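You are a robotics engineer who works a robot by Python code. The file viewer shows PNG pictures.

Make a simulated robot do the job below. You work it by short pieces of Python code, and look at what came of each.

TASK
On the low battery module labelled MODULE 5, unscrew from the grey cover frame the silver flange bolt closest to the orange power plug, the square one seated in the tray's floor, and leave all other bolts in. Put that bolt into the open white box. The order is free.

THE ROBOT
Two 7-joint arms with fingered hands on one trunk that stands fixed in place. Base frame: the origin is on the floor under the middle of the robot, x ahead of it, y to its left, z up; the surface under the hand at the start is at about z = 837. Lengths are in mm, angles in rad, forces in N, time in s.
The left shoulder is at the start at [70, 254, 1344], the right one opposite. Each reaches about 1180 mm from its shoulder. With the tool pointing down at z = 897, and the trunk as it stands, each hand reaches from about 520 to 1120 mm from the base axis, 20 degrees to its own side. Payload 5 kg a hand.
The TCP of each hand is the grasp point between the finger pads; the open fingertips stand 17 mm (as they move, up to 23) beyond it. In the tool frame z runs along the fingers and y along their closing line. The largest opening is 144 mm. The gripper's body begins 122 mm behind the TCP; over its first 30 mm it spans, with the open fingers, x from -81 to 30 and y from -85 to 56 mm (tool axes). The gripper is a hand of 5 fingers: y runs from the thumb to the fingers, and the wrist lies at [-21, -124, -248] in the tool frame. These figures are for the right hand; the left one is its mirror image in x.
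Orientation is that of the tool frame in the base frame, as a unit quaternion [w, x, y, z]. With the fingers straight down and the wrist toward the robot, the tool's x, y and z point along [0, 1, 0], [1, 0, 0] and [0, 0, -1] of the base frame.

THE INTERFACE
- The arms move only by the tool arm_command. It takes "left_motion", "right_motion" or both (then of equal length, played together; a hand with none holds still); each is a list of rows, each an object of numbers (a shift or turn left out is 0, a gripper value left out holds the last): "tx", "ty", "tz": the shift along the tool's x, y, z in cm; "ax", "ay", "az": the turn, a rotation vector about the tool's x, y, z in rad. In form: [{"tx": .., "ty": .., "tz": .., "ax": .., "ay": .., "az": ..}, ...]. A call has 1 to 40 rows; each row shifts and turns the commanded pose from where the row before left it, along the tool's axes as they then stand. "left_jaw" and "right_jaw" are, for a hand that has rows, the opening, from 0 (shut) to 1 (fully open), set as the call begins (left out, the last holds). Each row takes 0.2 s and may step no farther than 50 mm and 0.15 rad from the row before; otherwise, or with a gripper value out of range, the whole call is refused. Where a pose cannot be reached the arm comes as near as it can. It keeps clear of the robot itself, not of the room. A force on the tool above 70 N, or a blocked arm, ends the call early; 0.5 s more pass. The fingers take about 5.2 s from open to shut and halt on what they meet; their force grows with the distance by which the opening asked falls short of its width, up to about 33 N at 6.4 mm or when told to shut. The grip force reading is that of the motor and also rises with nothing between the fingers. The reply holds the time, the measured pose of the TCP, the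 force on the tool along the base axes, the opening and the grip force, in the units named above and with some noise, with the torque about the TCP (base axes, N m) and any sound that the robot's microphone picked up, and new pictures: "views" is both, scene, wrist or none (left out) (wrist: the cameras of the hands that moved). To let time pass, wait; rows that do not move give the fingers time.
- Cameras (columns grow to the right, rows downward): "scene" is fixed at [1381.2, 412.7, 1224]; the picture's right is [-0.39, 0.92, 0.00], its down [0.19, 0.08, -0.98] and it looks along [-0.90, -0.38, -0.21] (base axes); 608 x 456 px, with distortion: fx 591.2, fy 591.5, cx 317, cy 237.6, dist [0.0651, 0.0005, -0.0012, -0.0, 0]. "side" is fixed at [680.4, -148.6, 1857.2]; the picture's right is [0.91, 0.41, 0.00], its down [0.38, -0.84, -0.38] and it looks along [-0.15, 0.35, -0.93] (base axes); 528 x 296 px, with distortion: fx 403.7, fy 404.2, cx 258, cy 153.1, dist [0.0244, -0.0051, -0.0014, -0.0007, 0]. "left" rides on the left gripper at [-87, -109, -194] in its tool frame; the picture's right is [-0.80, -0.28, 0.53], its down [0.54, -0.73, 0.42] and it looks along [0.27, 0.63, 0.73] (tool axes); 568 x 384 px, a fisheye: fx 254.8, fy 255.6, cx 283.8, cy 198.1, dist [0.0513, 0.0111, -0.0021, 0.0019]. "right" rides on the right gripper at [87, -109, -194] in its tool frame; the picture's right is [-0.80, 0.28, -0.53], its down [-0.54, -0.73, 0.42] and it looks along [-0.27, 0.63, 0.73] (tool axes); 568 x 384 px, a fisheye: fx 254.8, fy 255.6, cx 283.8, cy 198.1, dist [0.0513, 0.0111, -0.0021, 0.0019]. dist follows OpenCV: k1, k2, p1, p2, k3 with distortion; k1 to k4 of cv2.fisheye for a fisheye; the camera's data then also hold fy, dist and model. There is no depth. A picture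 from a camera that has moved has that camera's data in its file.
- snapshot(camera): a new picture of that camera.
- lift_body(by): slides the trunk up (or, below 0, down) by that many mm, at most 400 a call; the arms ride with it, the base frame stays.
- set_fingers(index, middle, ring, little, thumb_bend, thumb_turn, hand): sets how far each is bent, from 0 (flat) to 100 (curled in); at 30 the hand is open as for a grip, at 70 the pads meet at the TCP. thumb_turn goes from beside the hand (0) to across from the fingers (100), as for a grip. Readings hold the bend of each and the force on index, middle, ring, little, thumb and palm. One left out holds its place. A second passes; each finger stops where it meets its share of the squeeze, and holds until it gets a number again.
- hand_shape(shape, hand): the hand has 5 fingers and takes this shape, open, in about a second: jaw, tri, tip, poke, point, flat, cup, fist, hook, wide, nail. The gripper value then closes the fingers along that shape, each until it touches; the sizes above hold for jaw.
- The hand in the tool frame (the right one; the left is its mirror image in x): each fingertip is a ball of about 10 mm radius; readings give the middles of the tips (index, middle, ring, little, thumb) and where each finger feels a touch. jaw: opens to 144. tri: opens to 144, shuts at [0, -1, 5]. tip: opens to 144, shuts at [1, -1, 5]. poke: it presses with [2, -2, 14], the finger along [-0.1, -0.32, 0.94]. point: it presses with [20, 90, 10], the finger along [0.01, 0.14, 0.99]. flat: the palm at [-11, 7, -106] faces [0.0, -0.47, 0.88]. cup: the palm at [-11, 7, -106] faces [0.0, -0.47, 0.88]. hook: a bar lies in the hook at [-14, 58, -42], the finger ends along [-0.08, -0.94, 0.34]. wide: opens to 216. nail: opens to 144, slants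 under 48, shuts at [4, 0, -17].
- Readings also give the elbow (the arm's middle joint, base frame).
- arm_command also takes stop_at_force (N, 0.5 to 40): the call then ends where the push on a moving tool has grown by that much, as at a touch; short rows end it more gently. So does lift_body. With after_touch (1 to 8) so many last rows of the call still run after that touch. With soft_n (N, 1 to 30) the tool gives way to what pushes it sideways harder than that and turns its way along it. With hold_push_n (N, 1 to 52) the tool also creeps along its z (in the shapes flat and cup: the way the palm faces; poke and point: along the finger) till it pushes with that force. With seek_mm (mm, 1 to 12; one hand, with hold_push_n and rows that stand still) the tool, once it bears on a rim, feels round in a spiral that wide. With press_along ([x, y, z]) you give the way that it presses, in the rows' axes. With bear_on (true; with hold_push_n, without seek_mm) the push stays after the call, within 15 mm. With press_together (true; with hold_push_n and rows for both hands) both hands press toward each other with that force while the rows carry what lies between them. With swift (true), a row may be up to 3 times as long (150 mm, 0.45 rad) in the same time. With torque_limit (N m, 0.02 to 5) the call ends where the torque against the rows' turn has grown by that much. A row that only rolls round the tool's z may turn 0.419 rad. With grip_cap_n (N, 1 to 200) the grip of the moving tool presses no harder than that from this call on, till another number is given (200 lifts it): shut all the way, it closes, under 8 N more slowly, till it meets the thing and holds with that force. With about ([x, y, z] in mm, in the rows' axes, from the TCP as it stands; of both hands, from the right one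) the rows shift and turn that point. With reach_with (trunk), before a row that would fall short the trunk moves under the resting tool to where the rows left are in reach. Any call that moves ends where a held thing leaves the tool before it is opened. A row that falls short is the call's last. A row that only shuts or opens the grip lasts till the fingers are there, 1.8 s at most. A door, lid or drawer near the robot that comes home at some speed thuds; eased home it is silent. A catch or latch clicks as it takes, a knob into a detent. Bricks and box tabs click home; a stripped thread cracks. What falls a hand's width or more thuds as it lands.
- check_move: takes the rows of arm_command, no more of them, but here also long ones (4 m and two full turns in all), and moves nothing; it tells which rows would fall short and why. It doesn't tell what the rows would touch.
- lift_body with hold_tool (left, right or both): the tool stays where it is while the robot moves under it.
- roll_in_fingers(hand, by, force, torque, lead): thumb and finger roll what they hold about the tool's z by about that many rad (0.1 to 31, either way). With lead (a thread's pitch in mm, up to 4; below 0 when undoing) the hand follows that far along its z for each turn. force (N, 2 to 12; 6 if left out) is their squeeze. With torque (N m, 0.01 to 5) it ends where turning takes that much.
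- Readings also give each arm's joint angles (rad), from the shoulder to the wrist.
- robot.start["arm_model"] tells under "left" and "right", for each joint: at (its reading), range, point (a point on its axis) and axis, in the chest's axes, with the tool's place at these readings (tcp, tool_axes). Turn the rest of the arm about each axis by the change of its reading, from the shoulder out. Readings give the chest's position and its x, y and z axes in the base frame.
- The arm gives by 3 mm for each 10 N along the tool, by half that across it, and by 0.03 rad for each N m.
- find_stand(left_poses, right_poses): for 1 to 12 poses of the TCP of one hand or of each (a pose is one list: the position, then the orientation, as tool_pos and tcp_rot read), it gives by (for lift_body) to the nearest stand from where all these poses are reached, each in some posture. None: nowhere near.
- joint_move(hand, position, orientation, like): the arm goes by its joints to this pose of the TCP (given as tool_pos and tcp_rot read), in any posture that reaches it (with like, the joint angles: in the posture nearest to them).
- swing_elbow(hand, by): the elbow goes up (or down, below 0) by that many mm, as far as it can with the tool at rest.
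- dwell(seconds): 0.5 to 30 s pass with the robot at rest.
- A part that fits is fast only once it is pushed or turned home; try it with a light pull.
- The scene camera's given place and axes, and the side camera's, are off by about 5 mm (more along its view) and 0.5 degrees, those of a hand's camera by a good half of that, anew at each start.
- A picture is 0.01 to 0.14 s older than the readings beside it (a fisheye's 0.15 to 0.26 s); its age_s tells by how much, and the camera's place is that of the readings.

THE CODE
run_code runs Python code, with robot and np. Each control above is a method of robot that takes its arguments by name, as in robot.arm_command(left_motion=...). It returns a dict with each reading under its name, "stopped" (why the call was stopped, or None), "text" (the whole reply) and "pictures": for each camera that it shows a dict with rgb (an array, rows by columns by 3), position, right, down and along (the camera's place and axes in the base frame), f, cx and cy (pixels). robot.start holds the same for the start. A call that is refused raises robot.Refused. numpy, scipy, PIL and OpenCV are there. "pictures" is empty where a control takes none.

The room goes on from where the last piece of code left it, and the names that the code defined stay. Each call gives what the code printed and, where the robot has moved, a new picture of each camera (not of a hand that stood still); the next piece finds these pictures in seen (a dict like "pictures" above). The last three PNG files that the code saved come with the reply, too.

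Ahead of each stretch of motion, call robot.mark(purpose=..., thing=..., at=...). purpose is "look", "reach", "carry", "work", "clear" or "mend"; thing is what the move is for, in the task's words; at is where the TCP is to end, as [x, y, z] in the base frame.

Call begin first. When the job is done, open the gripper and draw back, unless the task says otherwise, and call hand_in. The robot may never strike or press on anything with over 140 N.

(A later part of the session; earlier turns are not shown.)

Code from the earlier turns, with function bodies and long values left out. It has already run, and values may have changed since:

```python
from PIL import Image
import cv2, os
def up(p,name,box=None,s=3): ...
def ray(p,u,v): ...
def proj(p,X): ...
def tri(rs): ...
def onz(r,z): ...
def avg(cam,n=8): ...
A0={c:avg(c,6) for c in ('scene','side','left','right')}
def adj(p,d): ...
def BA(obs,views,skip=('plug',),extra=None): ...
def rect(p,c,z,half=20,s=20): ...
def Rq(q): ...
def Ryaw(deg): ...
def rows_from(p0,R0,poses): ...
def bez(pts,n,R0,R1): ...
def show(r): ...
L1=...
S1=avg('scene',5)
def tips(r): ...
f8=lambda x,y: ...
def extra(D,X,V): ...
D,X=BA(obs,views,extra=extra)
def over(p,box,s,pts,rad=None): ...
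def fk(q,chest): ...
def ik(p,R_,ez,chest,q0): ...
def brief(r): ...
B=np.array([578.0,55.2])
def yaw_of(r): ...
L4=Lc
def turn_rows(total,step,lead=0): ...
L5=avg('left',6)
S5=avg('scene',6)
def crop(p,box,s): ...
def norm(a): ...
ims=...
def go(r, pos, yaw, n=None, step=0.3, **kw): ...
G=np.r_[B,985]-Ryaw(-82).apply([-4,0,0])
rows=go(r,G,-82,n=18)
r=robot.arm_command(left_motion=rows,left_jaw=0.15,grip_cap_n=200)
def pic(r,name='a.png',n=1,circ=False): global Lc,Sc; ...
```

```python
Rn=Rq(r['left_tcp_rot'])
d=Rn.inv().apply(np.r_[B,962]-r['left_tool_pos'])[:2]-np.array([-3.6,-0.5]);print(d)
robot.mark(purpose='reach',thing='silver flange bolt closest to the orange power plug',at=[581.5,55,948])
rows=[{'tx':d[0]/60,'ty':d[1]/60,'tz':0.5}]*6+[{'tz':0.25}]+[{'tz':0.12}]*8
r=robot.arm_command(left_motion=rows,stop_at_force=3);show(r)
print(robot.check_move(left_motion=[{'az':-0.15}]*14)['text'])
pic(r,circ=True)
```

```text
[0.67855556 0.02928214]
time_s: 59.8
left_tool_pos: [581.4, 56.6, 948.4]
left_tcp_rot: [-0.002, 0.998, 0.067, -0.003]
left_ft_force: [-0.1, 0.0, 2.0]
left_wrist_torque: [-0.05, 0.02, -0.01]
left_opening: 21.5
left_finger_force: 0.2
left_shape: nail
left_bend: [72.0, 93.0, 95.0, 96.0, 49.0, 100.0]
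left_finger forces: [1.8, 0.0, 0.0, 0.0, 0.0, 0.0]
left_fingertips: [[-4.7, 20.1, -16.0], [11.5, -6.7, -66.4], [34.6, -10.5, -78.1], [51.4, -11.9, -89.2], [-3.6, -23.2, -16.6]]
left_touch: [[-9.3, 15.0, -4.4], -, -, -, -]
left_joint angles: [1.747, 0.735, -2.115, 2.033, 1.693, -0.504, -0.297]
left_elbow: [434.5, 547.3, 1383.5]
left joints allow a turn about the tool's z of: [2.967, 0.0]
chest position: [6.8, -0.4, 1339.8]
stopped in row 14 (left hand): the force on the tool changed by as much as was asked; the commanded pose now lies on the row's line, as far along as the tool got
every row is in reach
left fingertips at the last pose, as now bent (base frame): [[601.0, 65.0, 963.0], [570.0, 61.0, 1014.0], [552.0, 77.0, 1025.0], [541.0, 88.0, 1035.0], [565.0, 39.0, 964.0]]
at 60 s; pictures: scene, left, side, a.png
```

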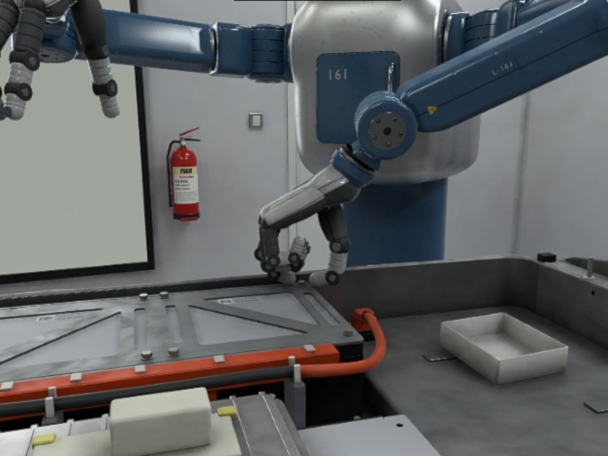

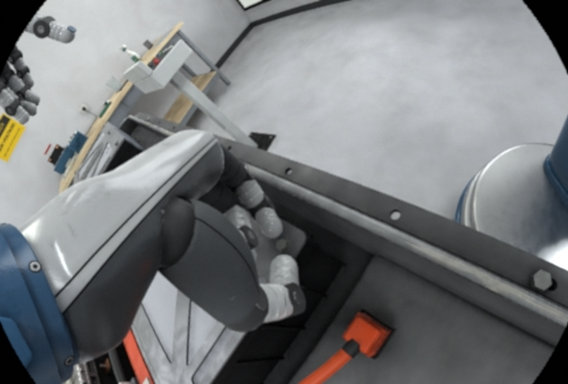

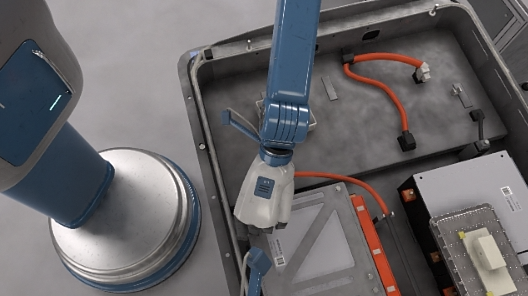

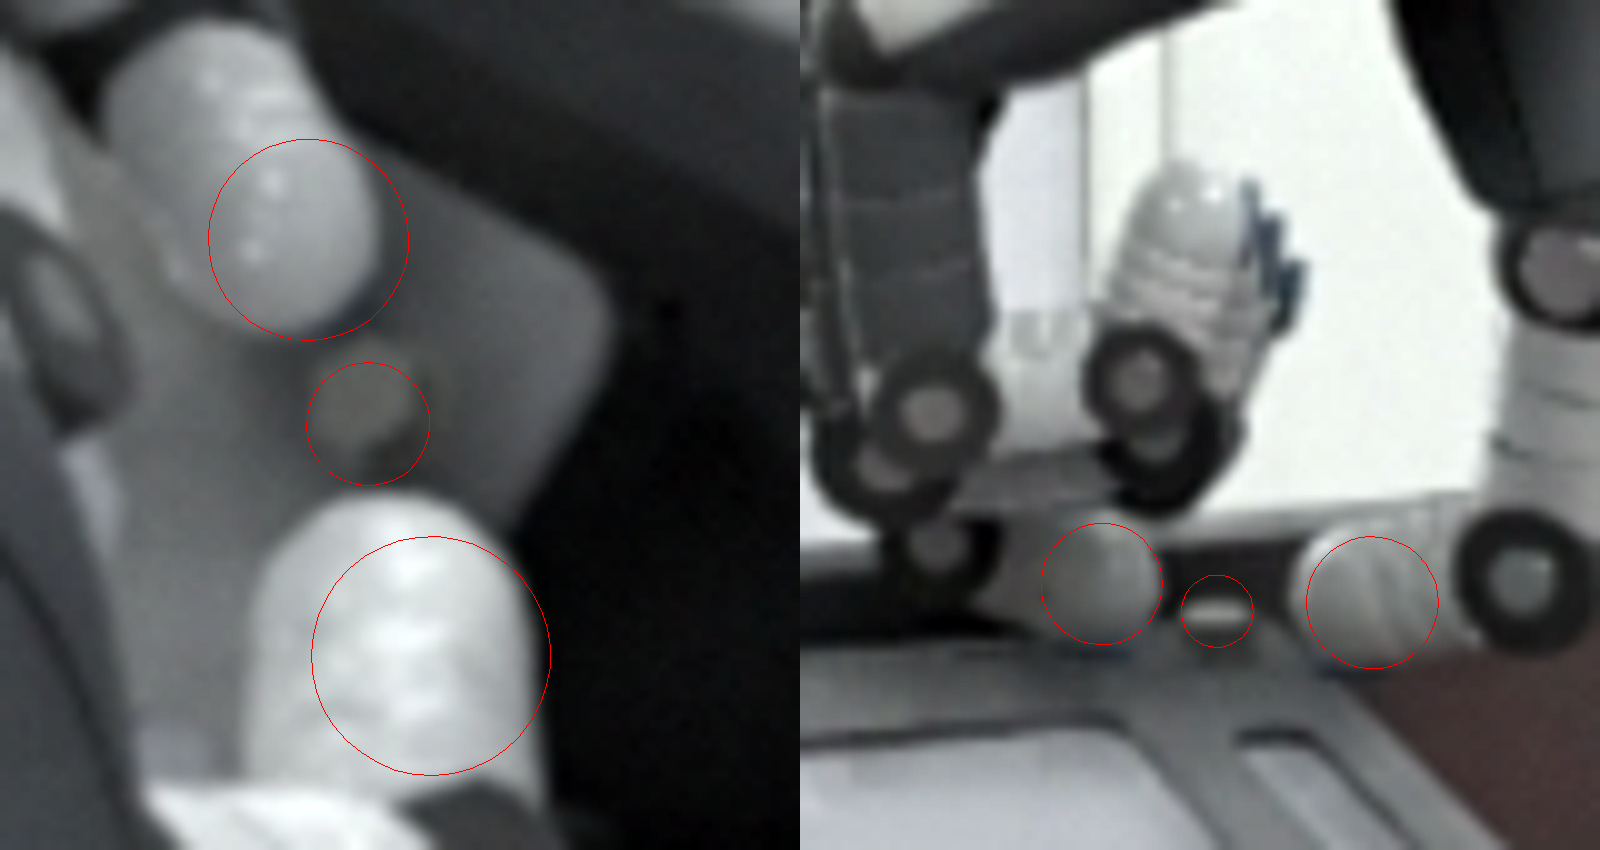

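```python
robot.mark(purpose='work',thing='silver flange bolt closest to the orange power plug',at=[581.5,55.5,948])
r=robot.arm_command(left_motion=[{'ty':0.05},{'ty':0.05}]+[{'tz':0}]*5,left_jaw=0,grip_cap_n=16,hold_push_n=5);show(r)
pic(r)
```

```text
time_s: 62.7
left_tool_pos: [582.4, 54.5, 948.2]
left_tcp_rot: [-0.001, 0.998, 0.067, -0.003]
left_ft_force: [0.0, -0.8, 4.9]
left_mean force: [-1.41, -0.75, 5.03]
left_wrist_torque: [-0.01, 0.02, 0.0]
left_opening: 6.3
left_finger_force: 16.7
left_shape: nail
left_bend: [74.0, 100.0, 100.0, 100.0, 55.0, 100.0]
left_finger forces: [15.6, 0.1, 0.0, 0.1, 13.6, 0.0]
left_fingertips: [[-4.3, 13.6, -15.6], [12.3, -2.9, -83.2], [35.4, -6.7, -91.7], [52.1, -7.9, -99.4], [-2.5, -13.4, -17.1]]
left_touch: [[-4.6, 6.6, -7.4], -, -, -, [-3.2, -6.5, -8.9]]
left_joint angles: [1.745, 0.731, -2.114, 2.032, 1.688, -0.503, -0.291]
left_elbow: [439.0, 544.0, 1386.8]
left joints allow a turn about the tool's z of: [2.967, 0.0]
chest position: [6.5, -0.5, 1339.9]
at 63 s; pictures: scene, left, side, a.png
```

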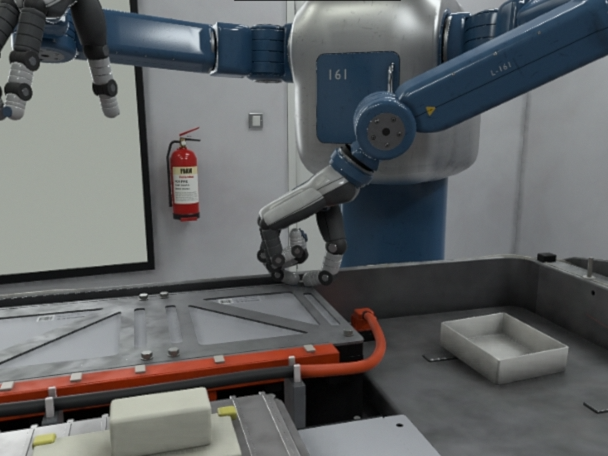

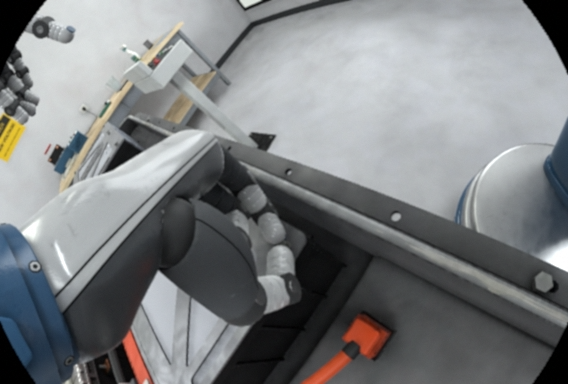

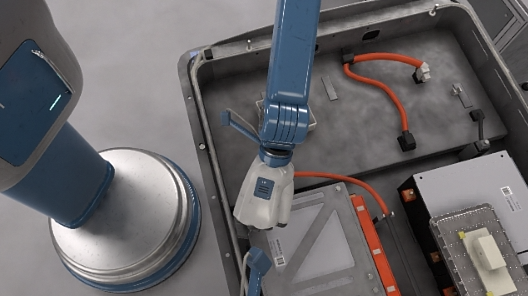

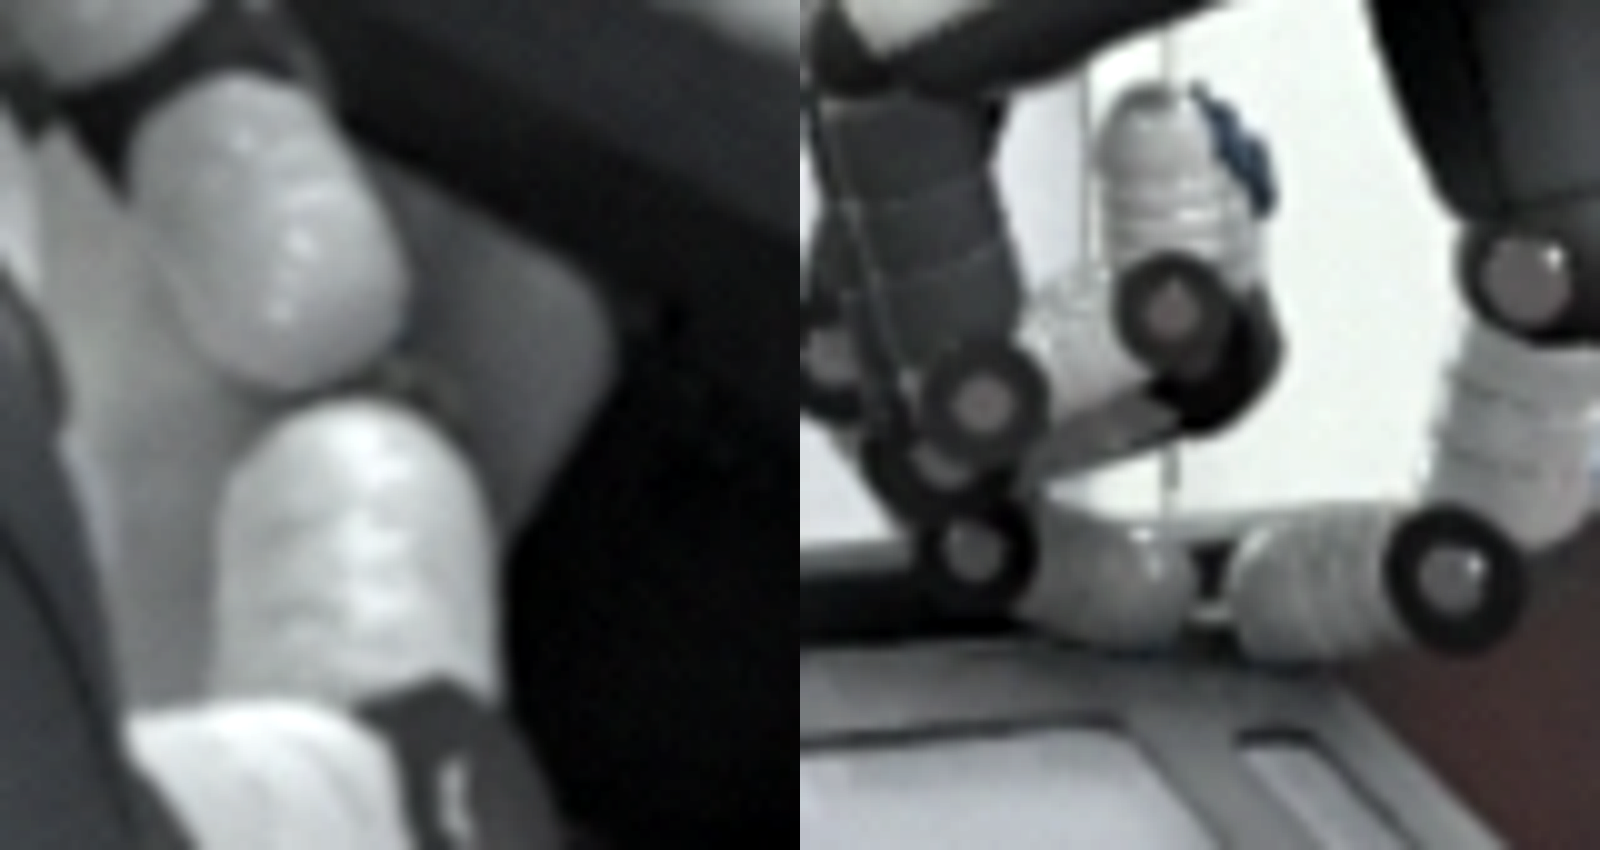

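```python
robot.mark(purpose='work',thing='silver flange bolt closest to the orange power plug',at=[580,58,948])
AB=[-3.9,0,-10]
r=robot.arm_command(left_motion=turn_rows(-np.radians(45),0.1),hold_push_n=4,about=AB,torque_limit=0.8);show(r);print(yaw_of(r))
pic(r)
```

```text
time_s: 65.1
left_tool_pos: [580.7, 57.7, 947.6]
left_tcp_rot: [0.001, 0.896, 0.445, -0.002]
left_ft_force: [-3.0, 3.0, 4.7]
left_wrist_torque: [-0.03, 0.04, -0.01]
left_opening: 5.9
left_finger_force: 16.7
left_shape: nail
left_bend: [74.0, 100.0, 100.0, 100.0, 55.0, 100.0]
left_finger forces: [12.9, 0.0, 0.0, 0.1, 16.1, 0.1]
left_fingertips: [[-5.6, 13.8, -15.7], [12.3, -2.9, -83.2], [35.9, -6.1, -93.0], [52.1, -7.8, -100.1], [-2.0, -13.0, -17.8]]
left_touch: [[-5.0, 6.4, -7.4], -, -, -, [-4.8, -6.7, -8.0]]
left_joint angles: [1.56, 0.784, -1.923, 2.248, 0.73, -0.929, 1.126]
left_elbow: [425.7, 559.7, 1323.9]
left joints allow a turn about the tool's z of: [0.524, -1.92]
chest position: [7.9, 0.6, 1338.8]
-37.17724868321738
at 65 s; pictures: scene, left, side, a.png
```

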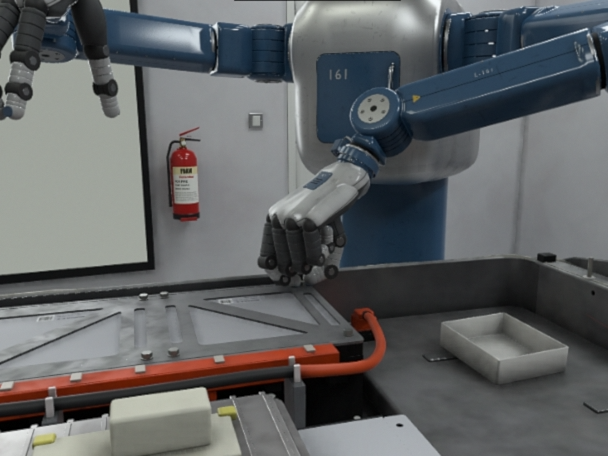

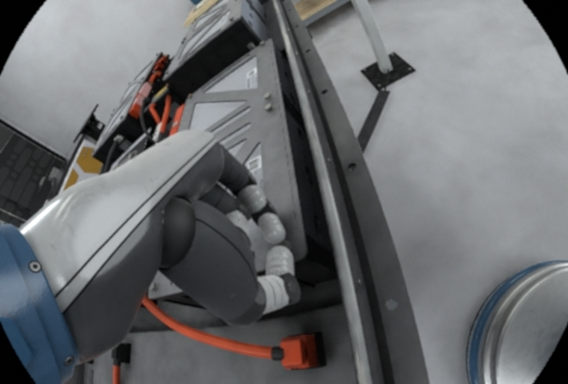

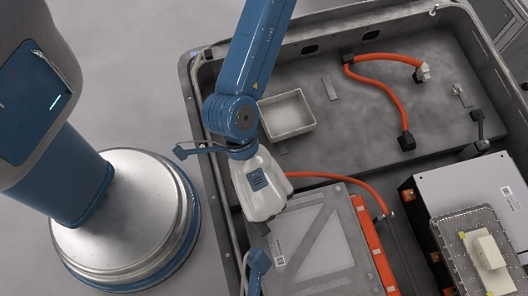

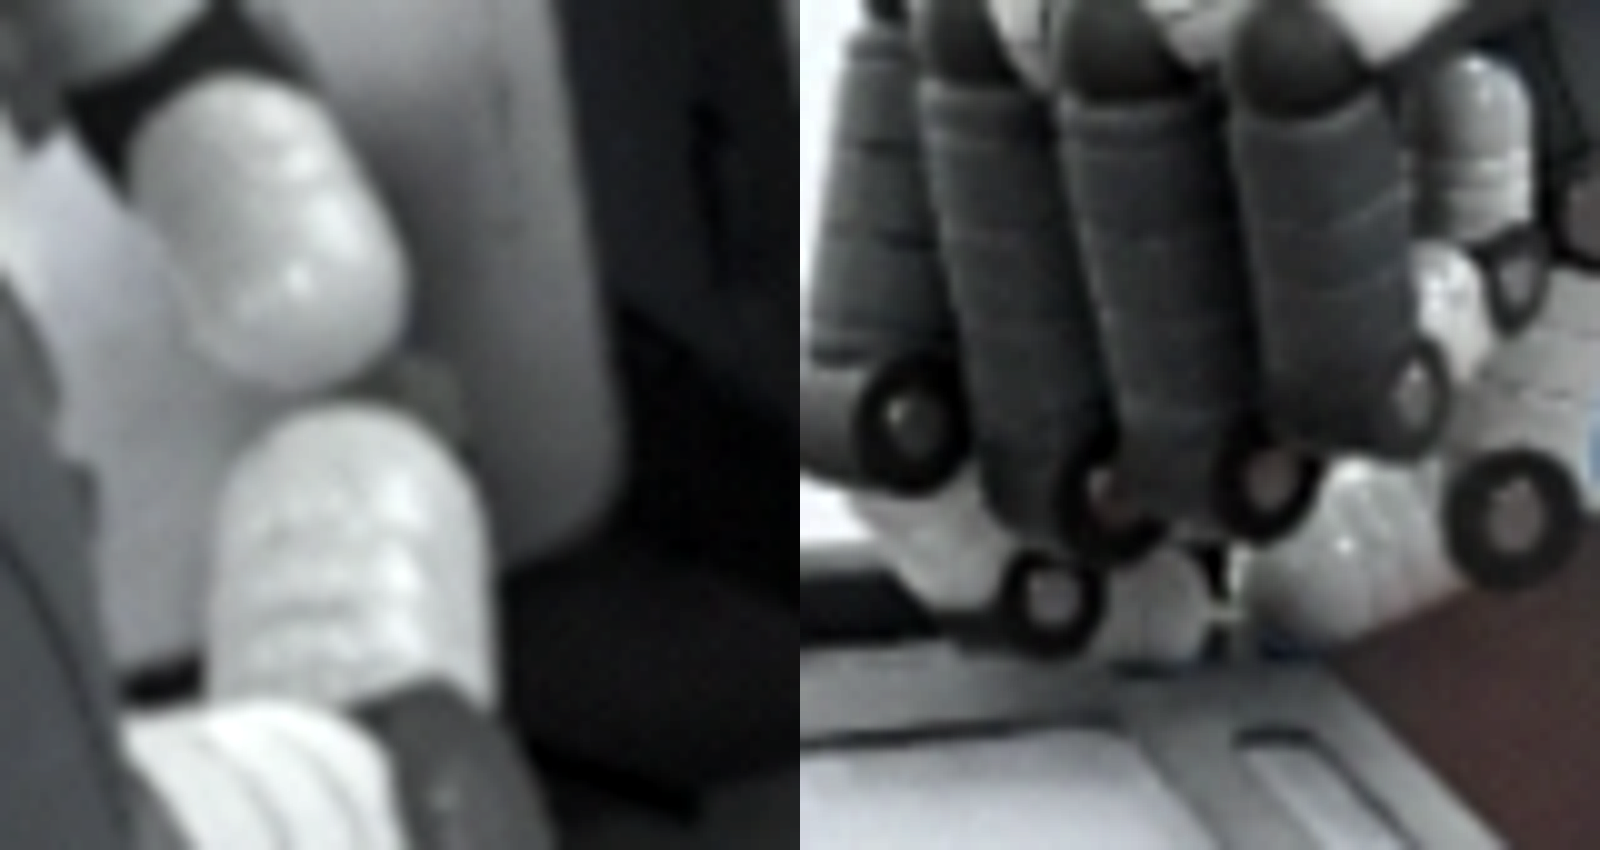

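```python
r=robot.arm_command(left_motion=turn_rows(-np.radians(45),0.12),hold_push_n=4,about=AB,torque_limit=0.8);show(r);print(yaw_of(r))
r=robot.arm_command(left_motion=[{'tz':0},{'tz':0},{'tz':-0.1},{'tz':-0.2}],left_jaw=0.16);brief(r)
def look(r,z=962,name='b.png'):
    global Lc,Sc
    Lc=avg('left',2);Lc=avg('left',6);Sc=avg('scene',6)
    Image.fromarray(np.hstack([norm(rect(adj(Lc,D['left']),X['A'],z,10,27.6)),norm(crop(S1,(289,272,314,295),24)),norm(crop(Sc,(289,272,314,295),24))])).save(name)
look(r);pic(r)
```

```text
time_s: 67.4
left_tool_pos: [577.3, 59.5, 947.1]
left_tcp_rot: [-0.001, 0.657, 0.754, 0.0]
left_ft_force: [-2.3, 3.1, 3.8]
left_wrist_torque: [-0.02, -0.02, -0.02]
left_opening: 4.4
left_finger_force: 16.2
left_shape: nail
left_bend: [74.0, 100.0, 100.0, 100.0, 55.0, 100.0]
left_finger forces: [13.4, 0.2, 0.0, 0.0, 15.9, 0.0]
left_fingertips: [[-5.6, 13.8, -15.7], [12.3, -2.9, -83.2], [35.9, -6.1, -93.0], [52.1, -7.8, -100.1], [-1.4, -14.3, -17.7]]
left_touch: [[-5.3, 6.0, -7.8], -, -, -, [-5.5, -6.9, -8.1]]
left_joint angles: [1.403, 0.604, -1.768, 2.276, 0.649, -1.627, 1.866]
left_elbow: [467.7, 491.3, 1264.7]
left joints allow a turn about the tool's z of: [1.396, -1.222]
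chest position: [8.3, 0.1, 1338.7]
7.865344098216959
70.1 [577.7, 57.6, 950.5] F [0.4, -0.2, -0.6] op 23.7 ff [0.0, 0.0, 0.0, 0.0, 0.1, 0.1] idx [-4.5, 22.1, -15.8] th [-2.7, -23.3, -16.7] None
at 70 s; pictures: scene, left, side, b.png, a.png
```

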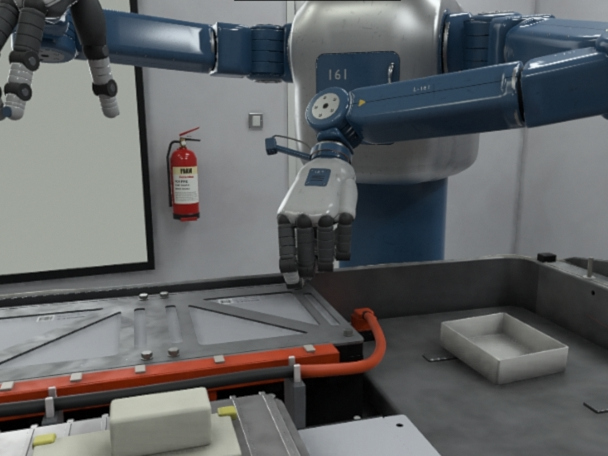

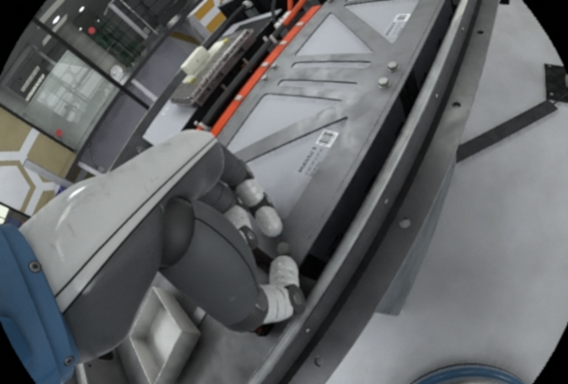

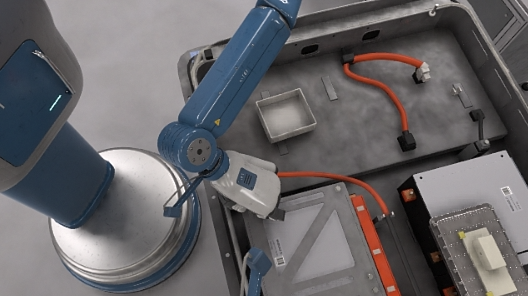

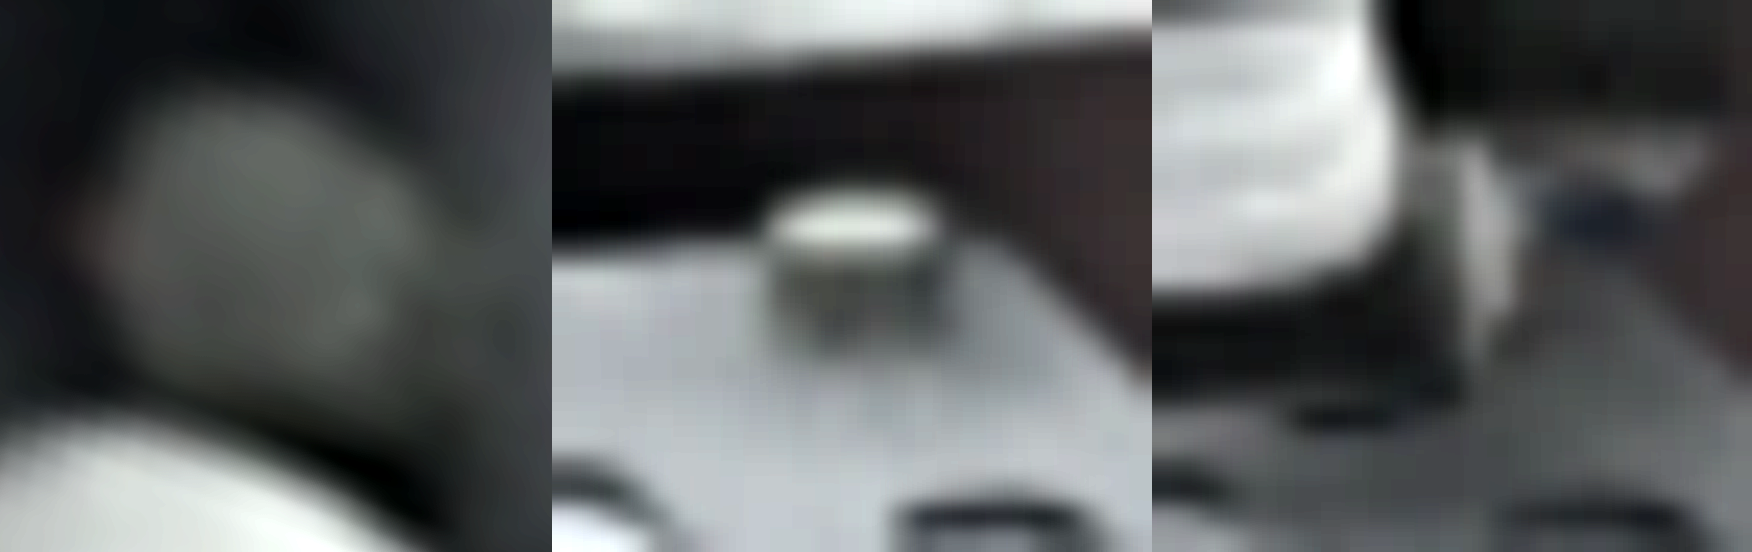

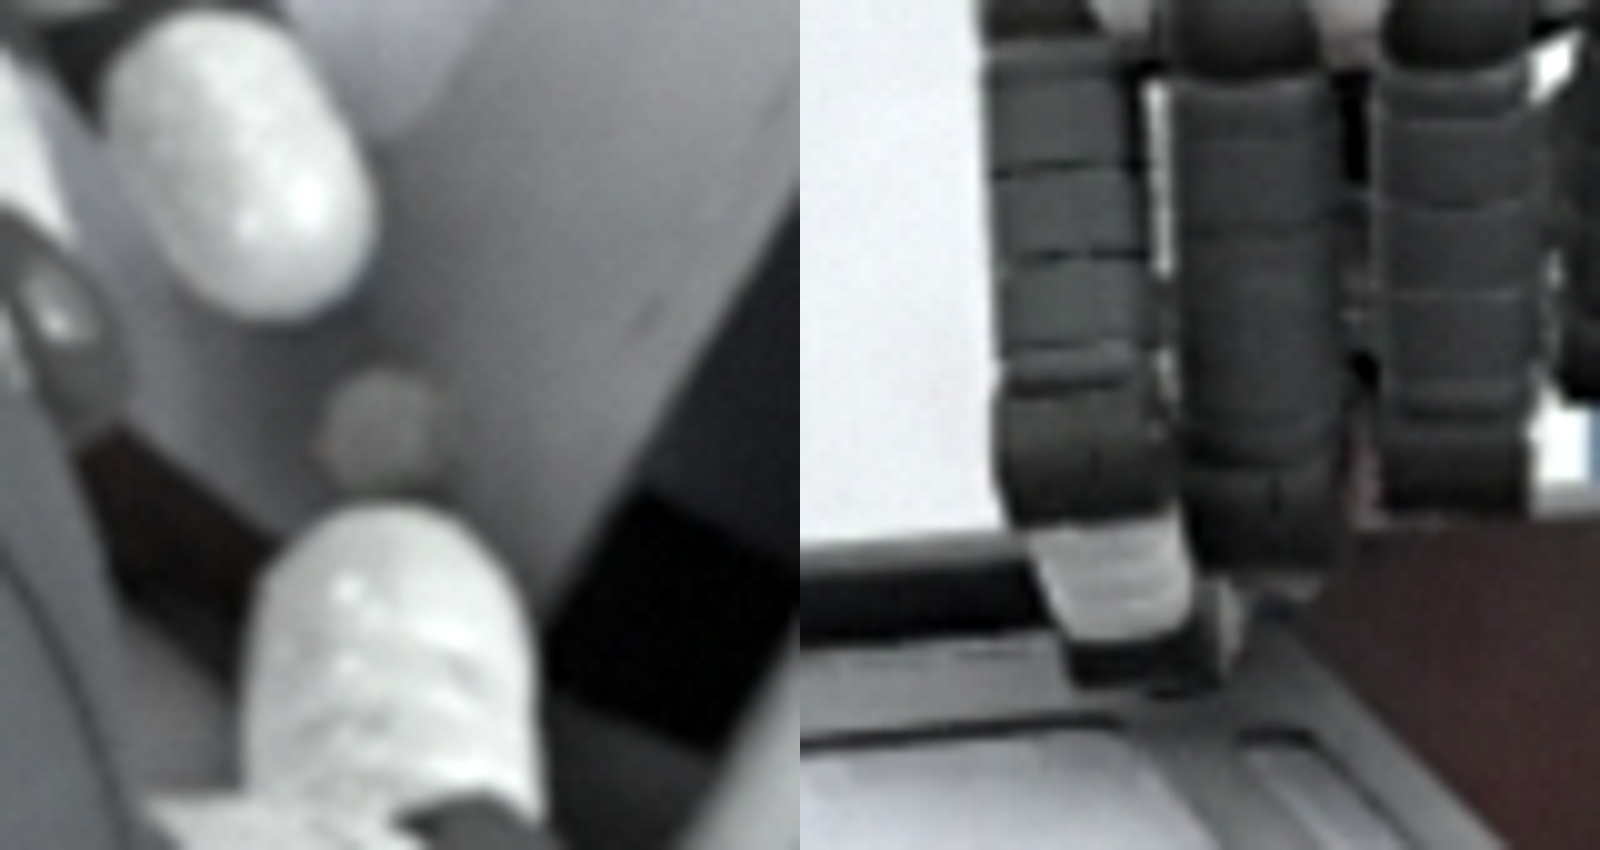

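```python
ex=np.r_[(X['B']-X['A'])[:2],0];ex/=np.linalg.norm(ex);ey=np.cross([0,0,1.],ex)
def prof(p,z,along):
    ds=np.arange(25,80,0.5);P_=np.r_[B,z]+np.outer(-ds,ex)+along*ey
    uv=proj(p,P_).astype(np.float32)
    return cv2.remap(p['rgb'],uv[:,0][None],uv[:,1][None],cv2.INTER_CUBIC)[0]
rowsim=[]
for z in(948,952,956,960,964):
    for p,c,al in((A0['side'],'side',0),(L1,'left',0),(L5,'left',-40),(L4,'left',40),(A0['scene'],'scene',0)):
        rowsim.append(np.repeat(norm(prof(adj(p,D[c]),z,al))[None],3,0))
    rowsim.append(np.tile(np.array([255,0,0],np.uint8),(1,110,1)))
Image.fromarray(np.vstack(rowsim)).resize((1100,800),Image.NEAREST).save('a.png')
for a in(np.pi,np.radians(240)):
    print(robot.check_move(left_motion=turn_rows(a,0.3))['text'])
```

```text
every row is in reach
left fingertips at the last pose, as now bent (base frame): [[555.0, 59.0, 965.0], [585.0, 47.0, 1016.0], [592.0, 25.0, 1027.0], [596.0, 9.0, 1036.0], [600.0, 64.0, 966.0]]
every row is in reach
left fingertips at the last pose, as now bent (base frame): [[567.0, 78.0, 965.0], [572.0, 46.0, 1016.0], [556.0, 29.0, 1027.0], [544.0, 17.0, 1036.0], [594.0, 42.0, 966.0]]
at 70 s; pictures: scene, side, a.png
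```

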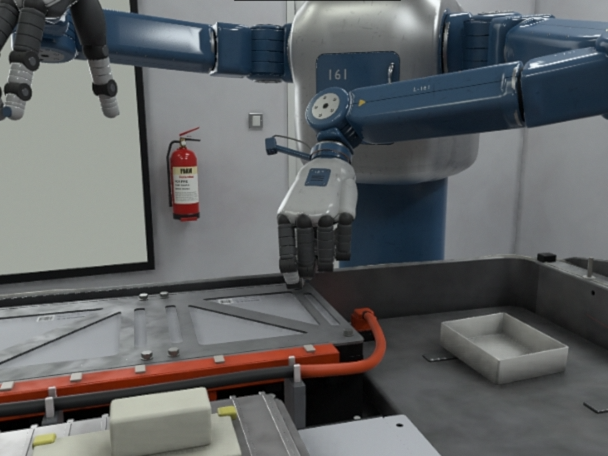

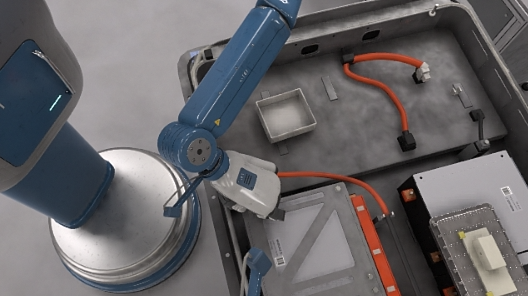

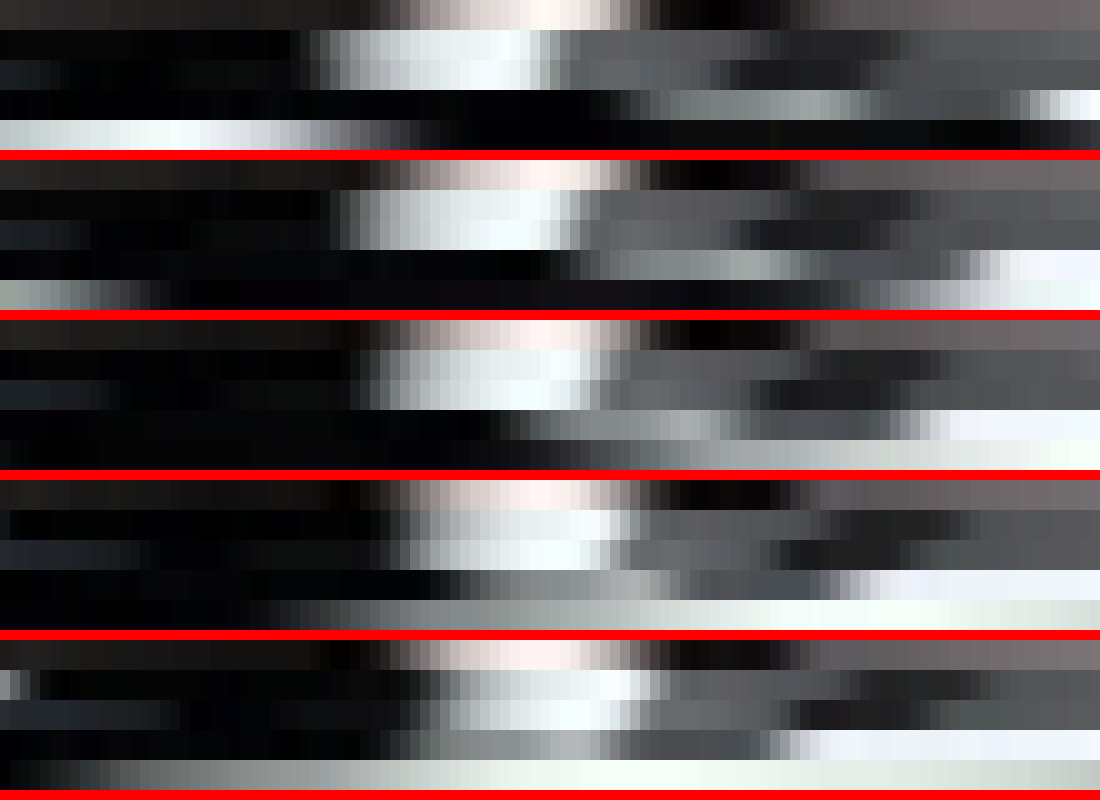

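```python
robot.mark(purpose='work',thing='silver flange bolt closest to the orange power plug',at=[582,55.5,951])
PC=np.array([-3.6,0,0])
def at(yaw,z): return np.r_[B,z]-Ryaw(yaw).apply(PC)
def goa(r,z,yaw,step=0.25):
    # roll about the pinch centre, which is steered onto the bolt's axis
    y0=yaw_of(r)
    if y0>100:y0-=360
    p0=np.array(r['left_tool_pos']);c0=p0+Ryaw(y0).apply(PC);c1=np.r_[B,z]
    n=int(np.ceil(abs(np.radians(yaw-y0))/step))+2;w=np.ones(n);w[[0,-1]]=.33;w[[1,-2]]=.67
    s=np.cumsum(w)/w.sum()
    poses=[(c0+(c1-c0)*u-Ryaw(y0+(yaw-y0)*u).apply(PC),Ryaw(y0+(yaw-y0)*u)) for u in s]
    rows=rows_from(p0,Ryaw(y0),poses)
    for q in rows: q.pop('ax');q.pop('ay')
    return rows
r=robot.arm_command(left_motion=turn_rows(np.radians(90),0.25),about=AB);brief(r);print(yaw_of(r),r['left_elbow'])
look(r);pic(r)
```

```text
72.4 [582.1, 55.0, 951.6] F [-0.6, 1.0, 0.1] op 23.7 ff [0.1, 0.0, 0.0, 0.0, 0.0, 0.1] idx [-4.5, 22.1, -15.8] th [-2.7, -23.3, -16.7] None
-82.20395730280933 [433.7, 545.1, 1381.6]
at 72 s; pictures: scene, left, side, b.png, a.png
```

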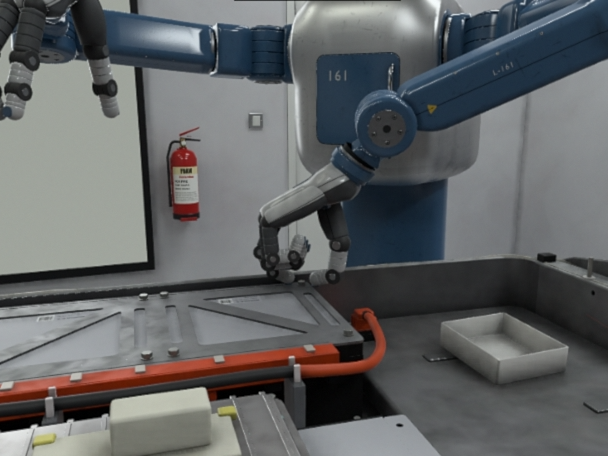

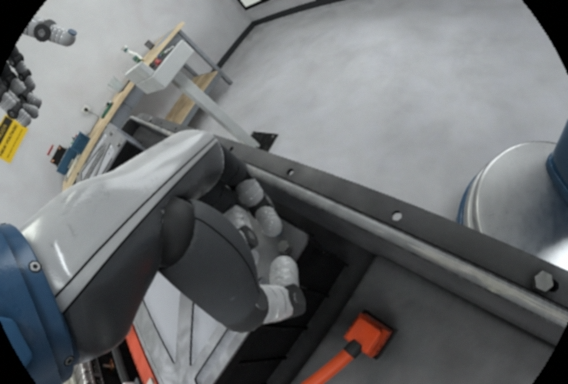

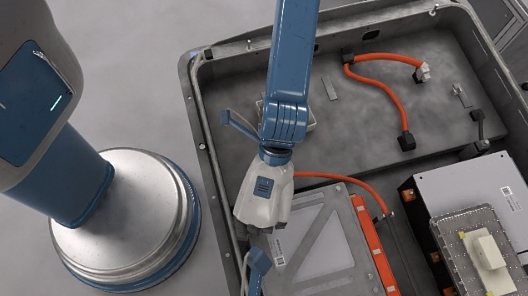

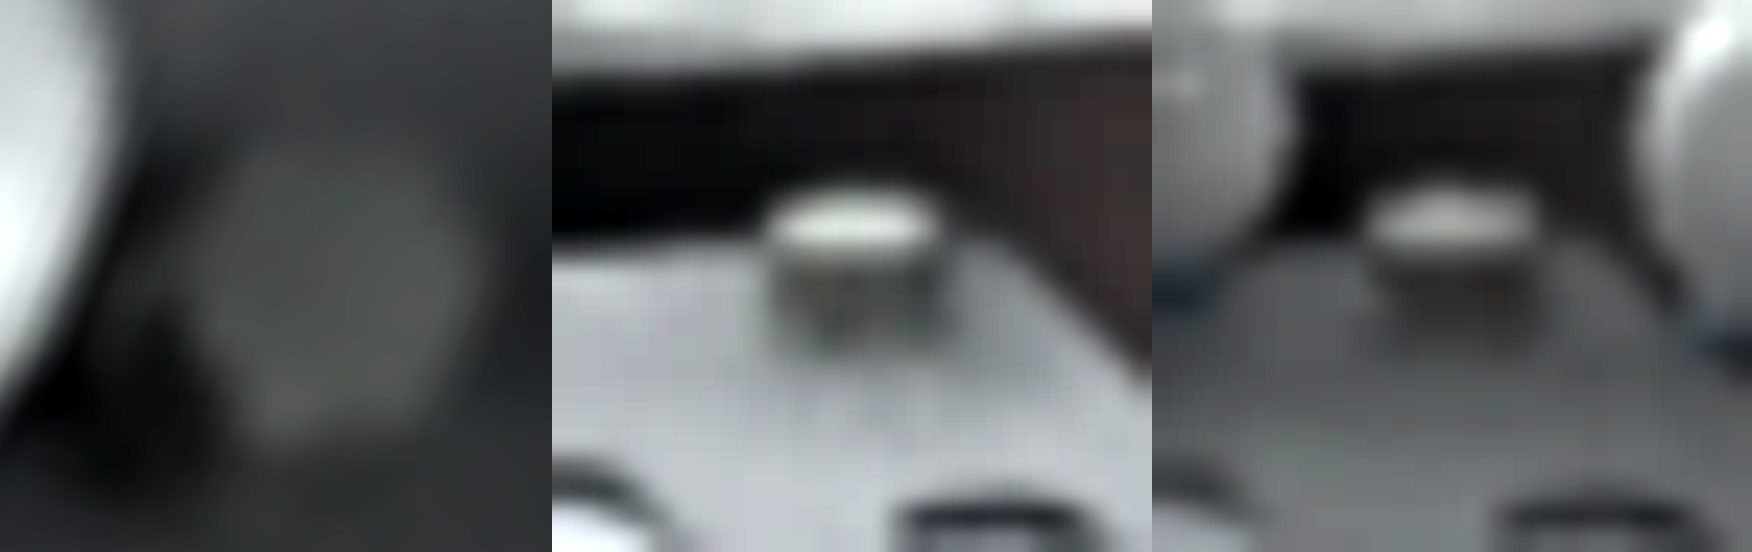

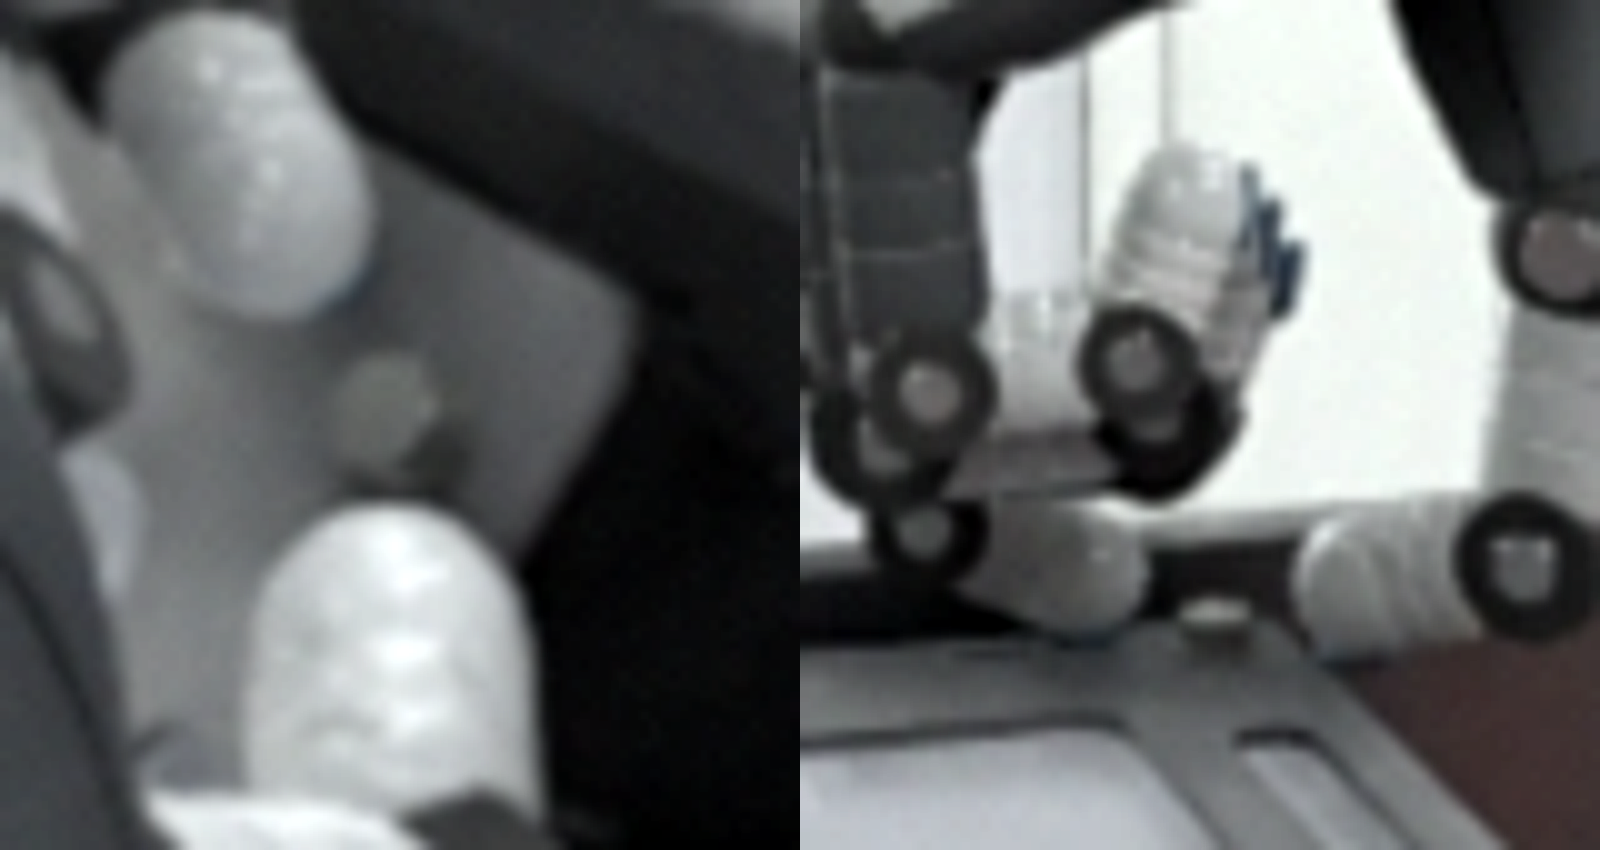

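```python
AB=[-3.9,0,-10]
def b2(r,t=''):
    print(t,r['time_s'],'yaw %.0f'%yaw_of(r),'bolt_in_tool',Rq(r['left_tcp_rot']).inv().apply(np.r_[B,960]-r['left_tool_pos'])[:2].round(1),'z',r['left_tool_pos'][2],'F',r.get('left_mean force',r['left_ft_force']),'Tz',r['left_wrist_torque'][2],'op',r['left_opening'],'ff',r['left_finger forces'][0],r['left_finger forces'][4],'touch',[t for t in (r.get('left_touch') or []) if t],'elb',r['left_elbow'][2],r['stopped'],r.get('sound',''))
robot.mark(purpose='work',thing='silver flange bolt closest to the orange power plug',at=[578,52,948])
rows=turn_rows(np.radians(90),0.25);rows[0]['tz']=-0.07;rows[1]['tz']=-0.07;rows[-1]['tz']=0.2
rows+=[{'tz':0.25}]
r=robot.arm_command(left_motion=rows,about=AB);b2(r,'back')
e=Rq(r['left_tcp_rot']).inv().apply(np.r_[B,960]-r['left_tool_pos'])[:2]-np.array(AB[:2])
if r['stopped'] is None and np.abs(e).max()<3:
    r=robot.arm_command(left_motion=[{'tx':e[0]/20,'ty':e[1]/20}]+[{'tz':0}]*4,left_jaw=0,grip_cap_n=14,hold_push_n=3);b2(r,'grip')
    if r['left_opening']>2.5:
        robot.mark(purpose='work',thing='silver flange bolt closest to the orange power plug',at=[577.5,59,949])
        r=robot.arm_command(left_motion=turn_rows(-np.pi,0.16),hold_push_n=2.5,about=AB,torque_limit=0.8);b2(r,'turn')
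show(r);pic(r)
```

```text
back 74.9 yaw -172 bolt_in_tool [-5.1 -0.2] z 947.3 F [0.1, -0.6, 3.3] Tz 0.0 op 24.3 ff 2.8 0.0 touch [[-8.4, 15.9, -6.9]] elb 1313.9 None 
grip 77.8 yaw -172 bolt_in_tool [-5.6  1. ] z 947.5 F [1.64, -1.14, 3.19] Tz 0.0 op 7.5 ff 10.3 11.7 touch [[-3.5, 7.9, -7.9], [-2.4, -5.6, -8.5]] elb 1313.3 None 
turn 82.7 yaw 8 bolt_in_tool [-3.3  0.3] z 948.3 F [-5.7, 0.3, 2.8] Tz -0.05 op 6.3 ff 8.4 14.5 touch [[-4.4, 6.2, -7.4], [-5.0, -5.8, -9.1]] elb 1229.2 None 
time_s: 82.7
left_tool_pos: [577.3, 58.4, 948.3]
left_tcp_rot: [0.001, 0.657, 0.754, 0.0]
left_ft_force: [-5.7, 0.3, 2.8]
left_wrist_torque: [0.01, -0.07, -0.05]
left_opening: 6.3
left_finger_force: 13.8
left_shape: nail
left_bend: [74.0, 100.0, 100.0, 100.0, 55.0, 100.0]
left_finger forces: [8.4, 0.0, 0.0, 0.1, 14.5, 0.0]
left_fingertips: [[-5.6, 12.9, -15.7], [12.0, -2.9, -83.3], [36.0, -6.3, -92.9], [52.8, -8.7, -100.7], [-3.7, -14.9, -17.9]]
left_touch: [[-4.4, 6.2, -7.4], -, -, -, [-5.0, -5.8, -9.1]]
left_joint angles: [1.292, 0.618, -1.656, 2.274, 0.604, -1.682, 1.785]
left_elbow: [456.1, 495.4, 1229.2]
left joints allow a turn about the tool's z of: [4.538, -1.222]
chest position: [7.0, -1.1, 1340.1]
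at 83 s; pictures: scene, left, side, a.png
```

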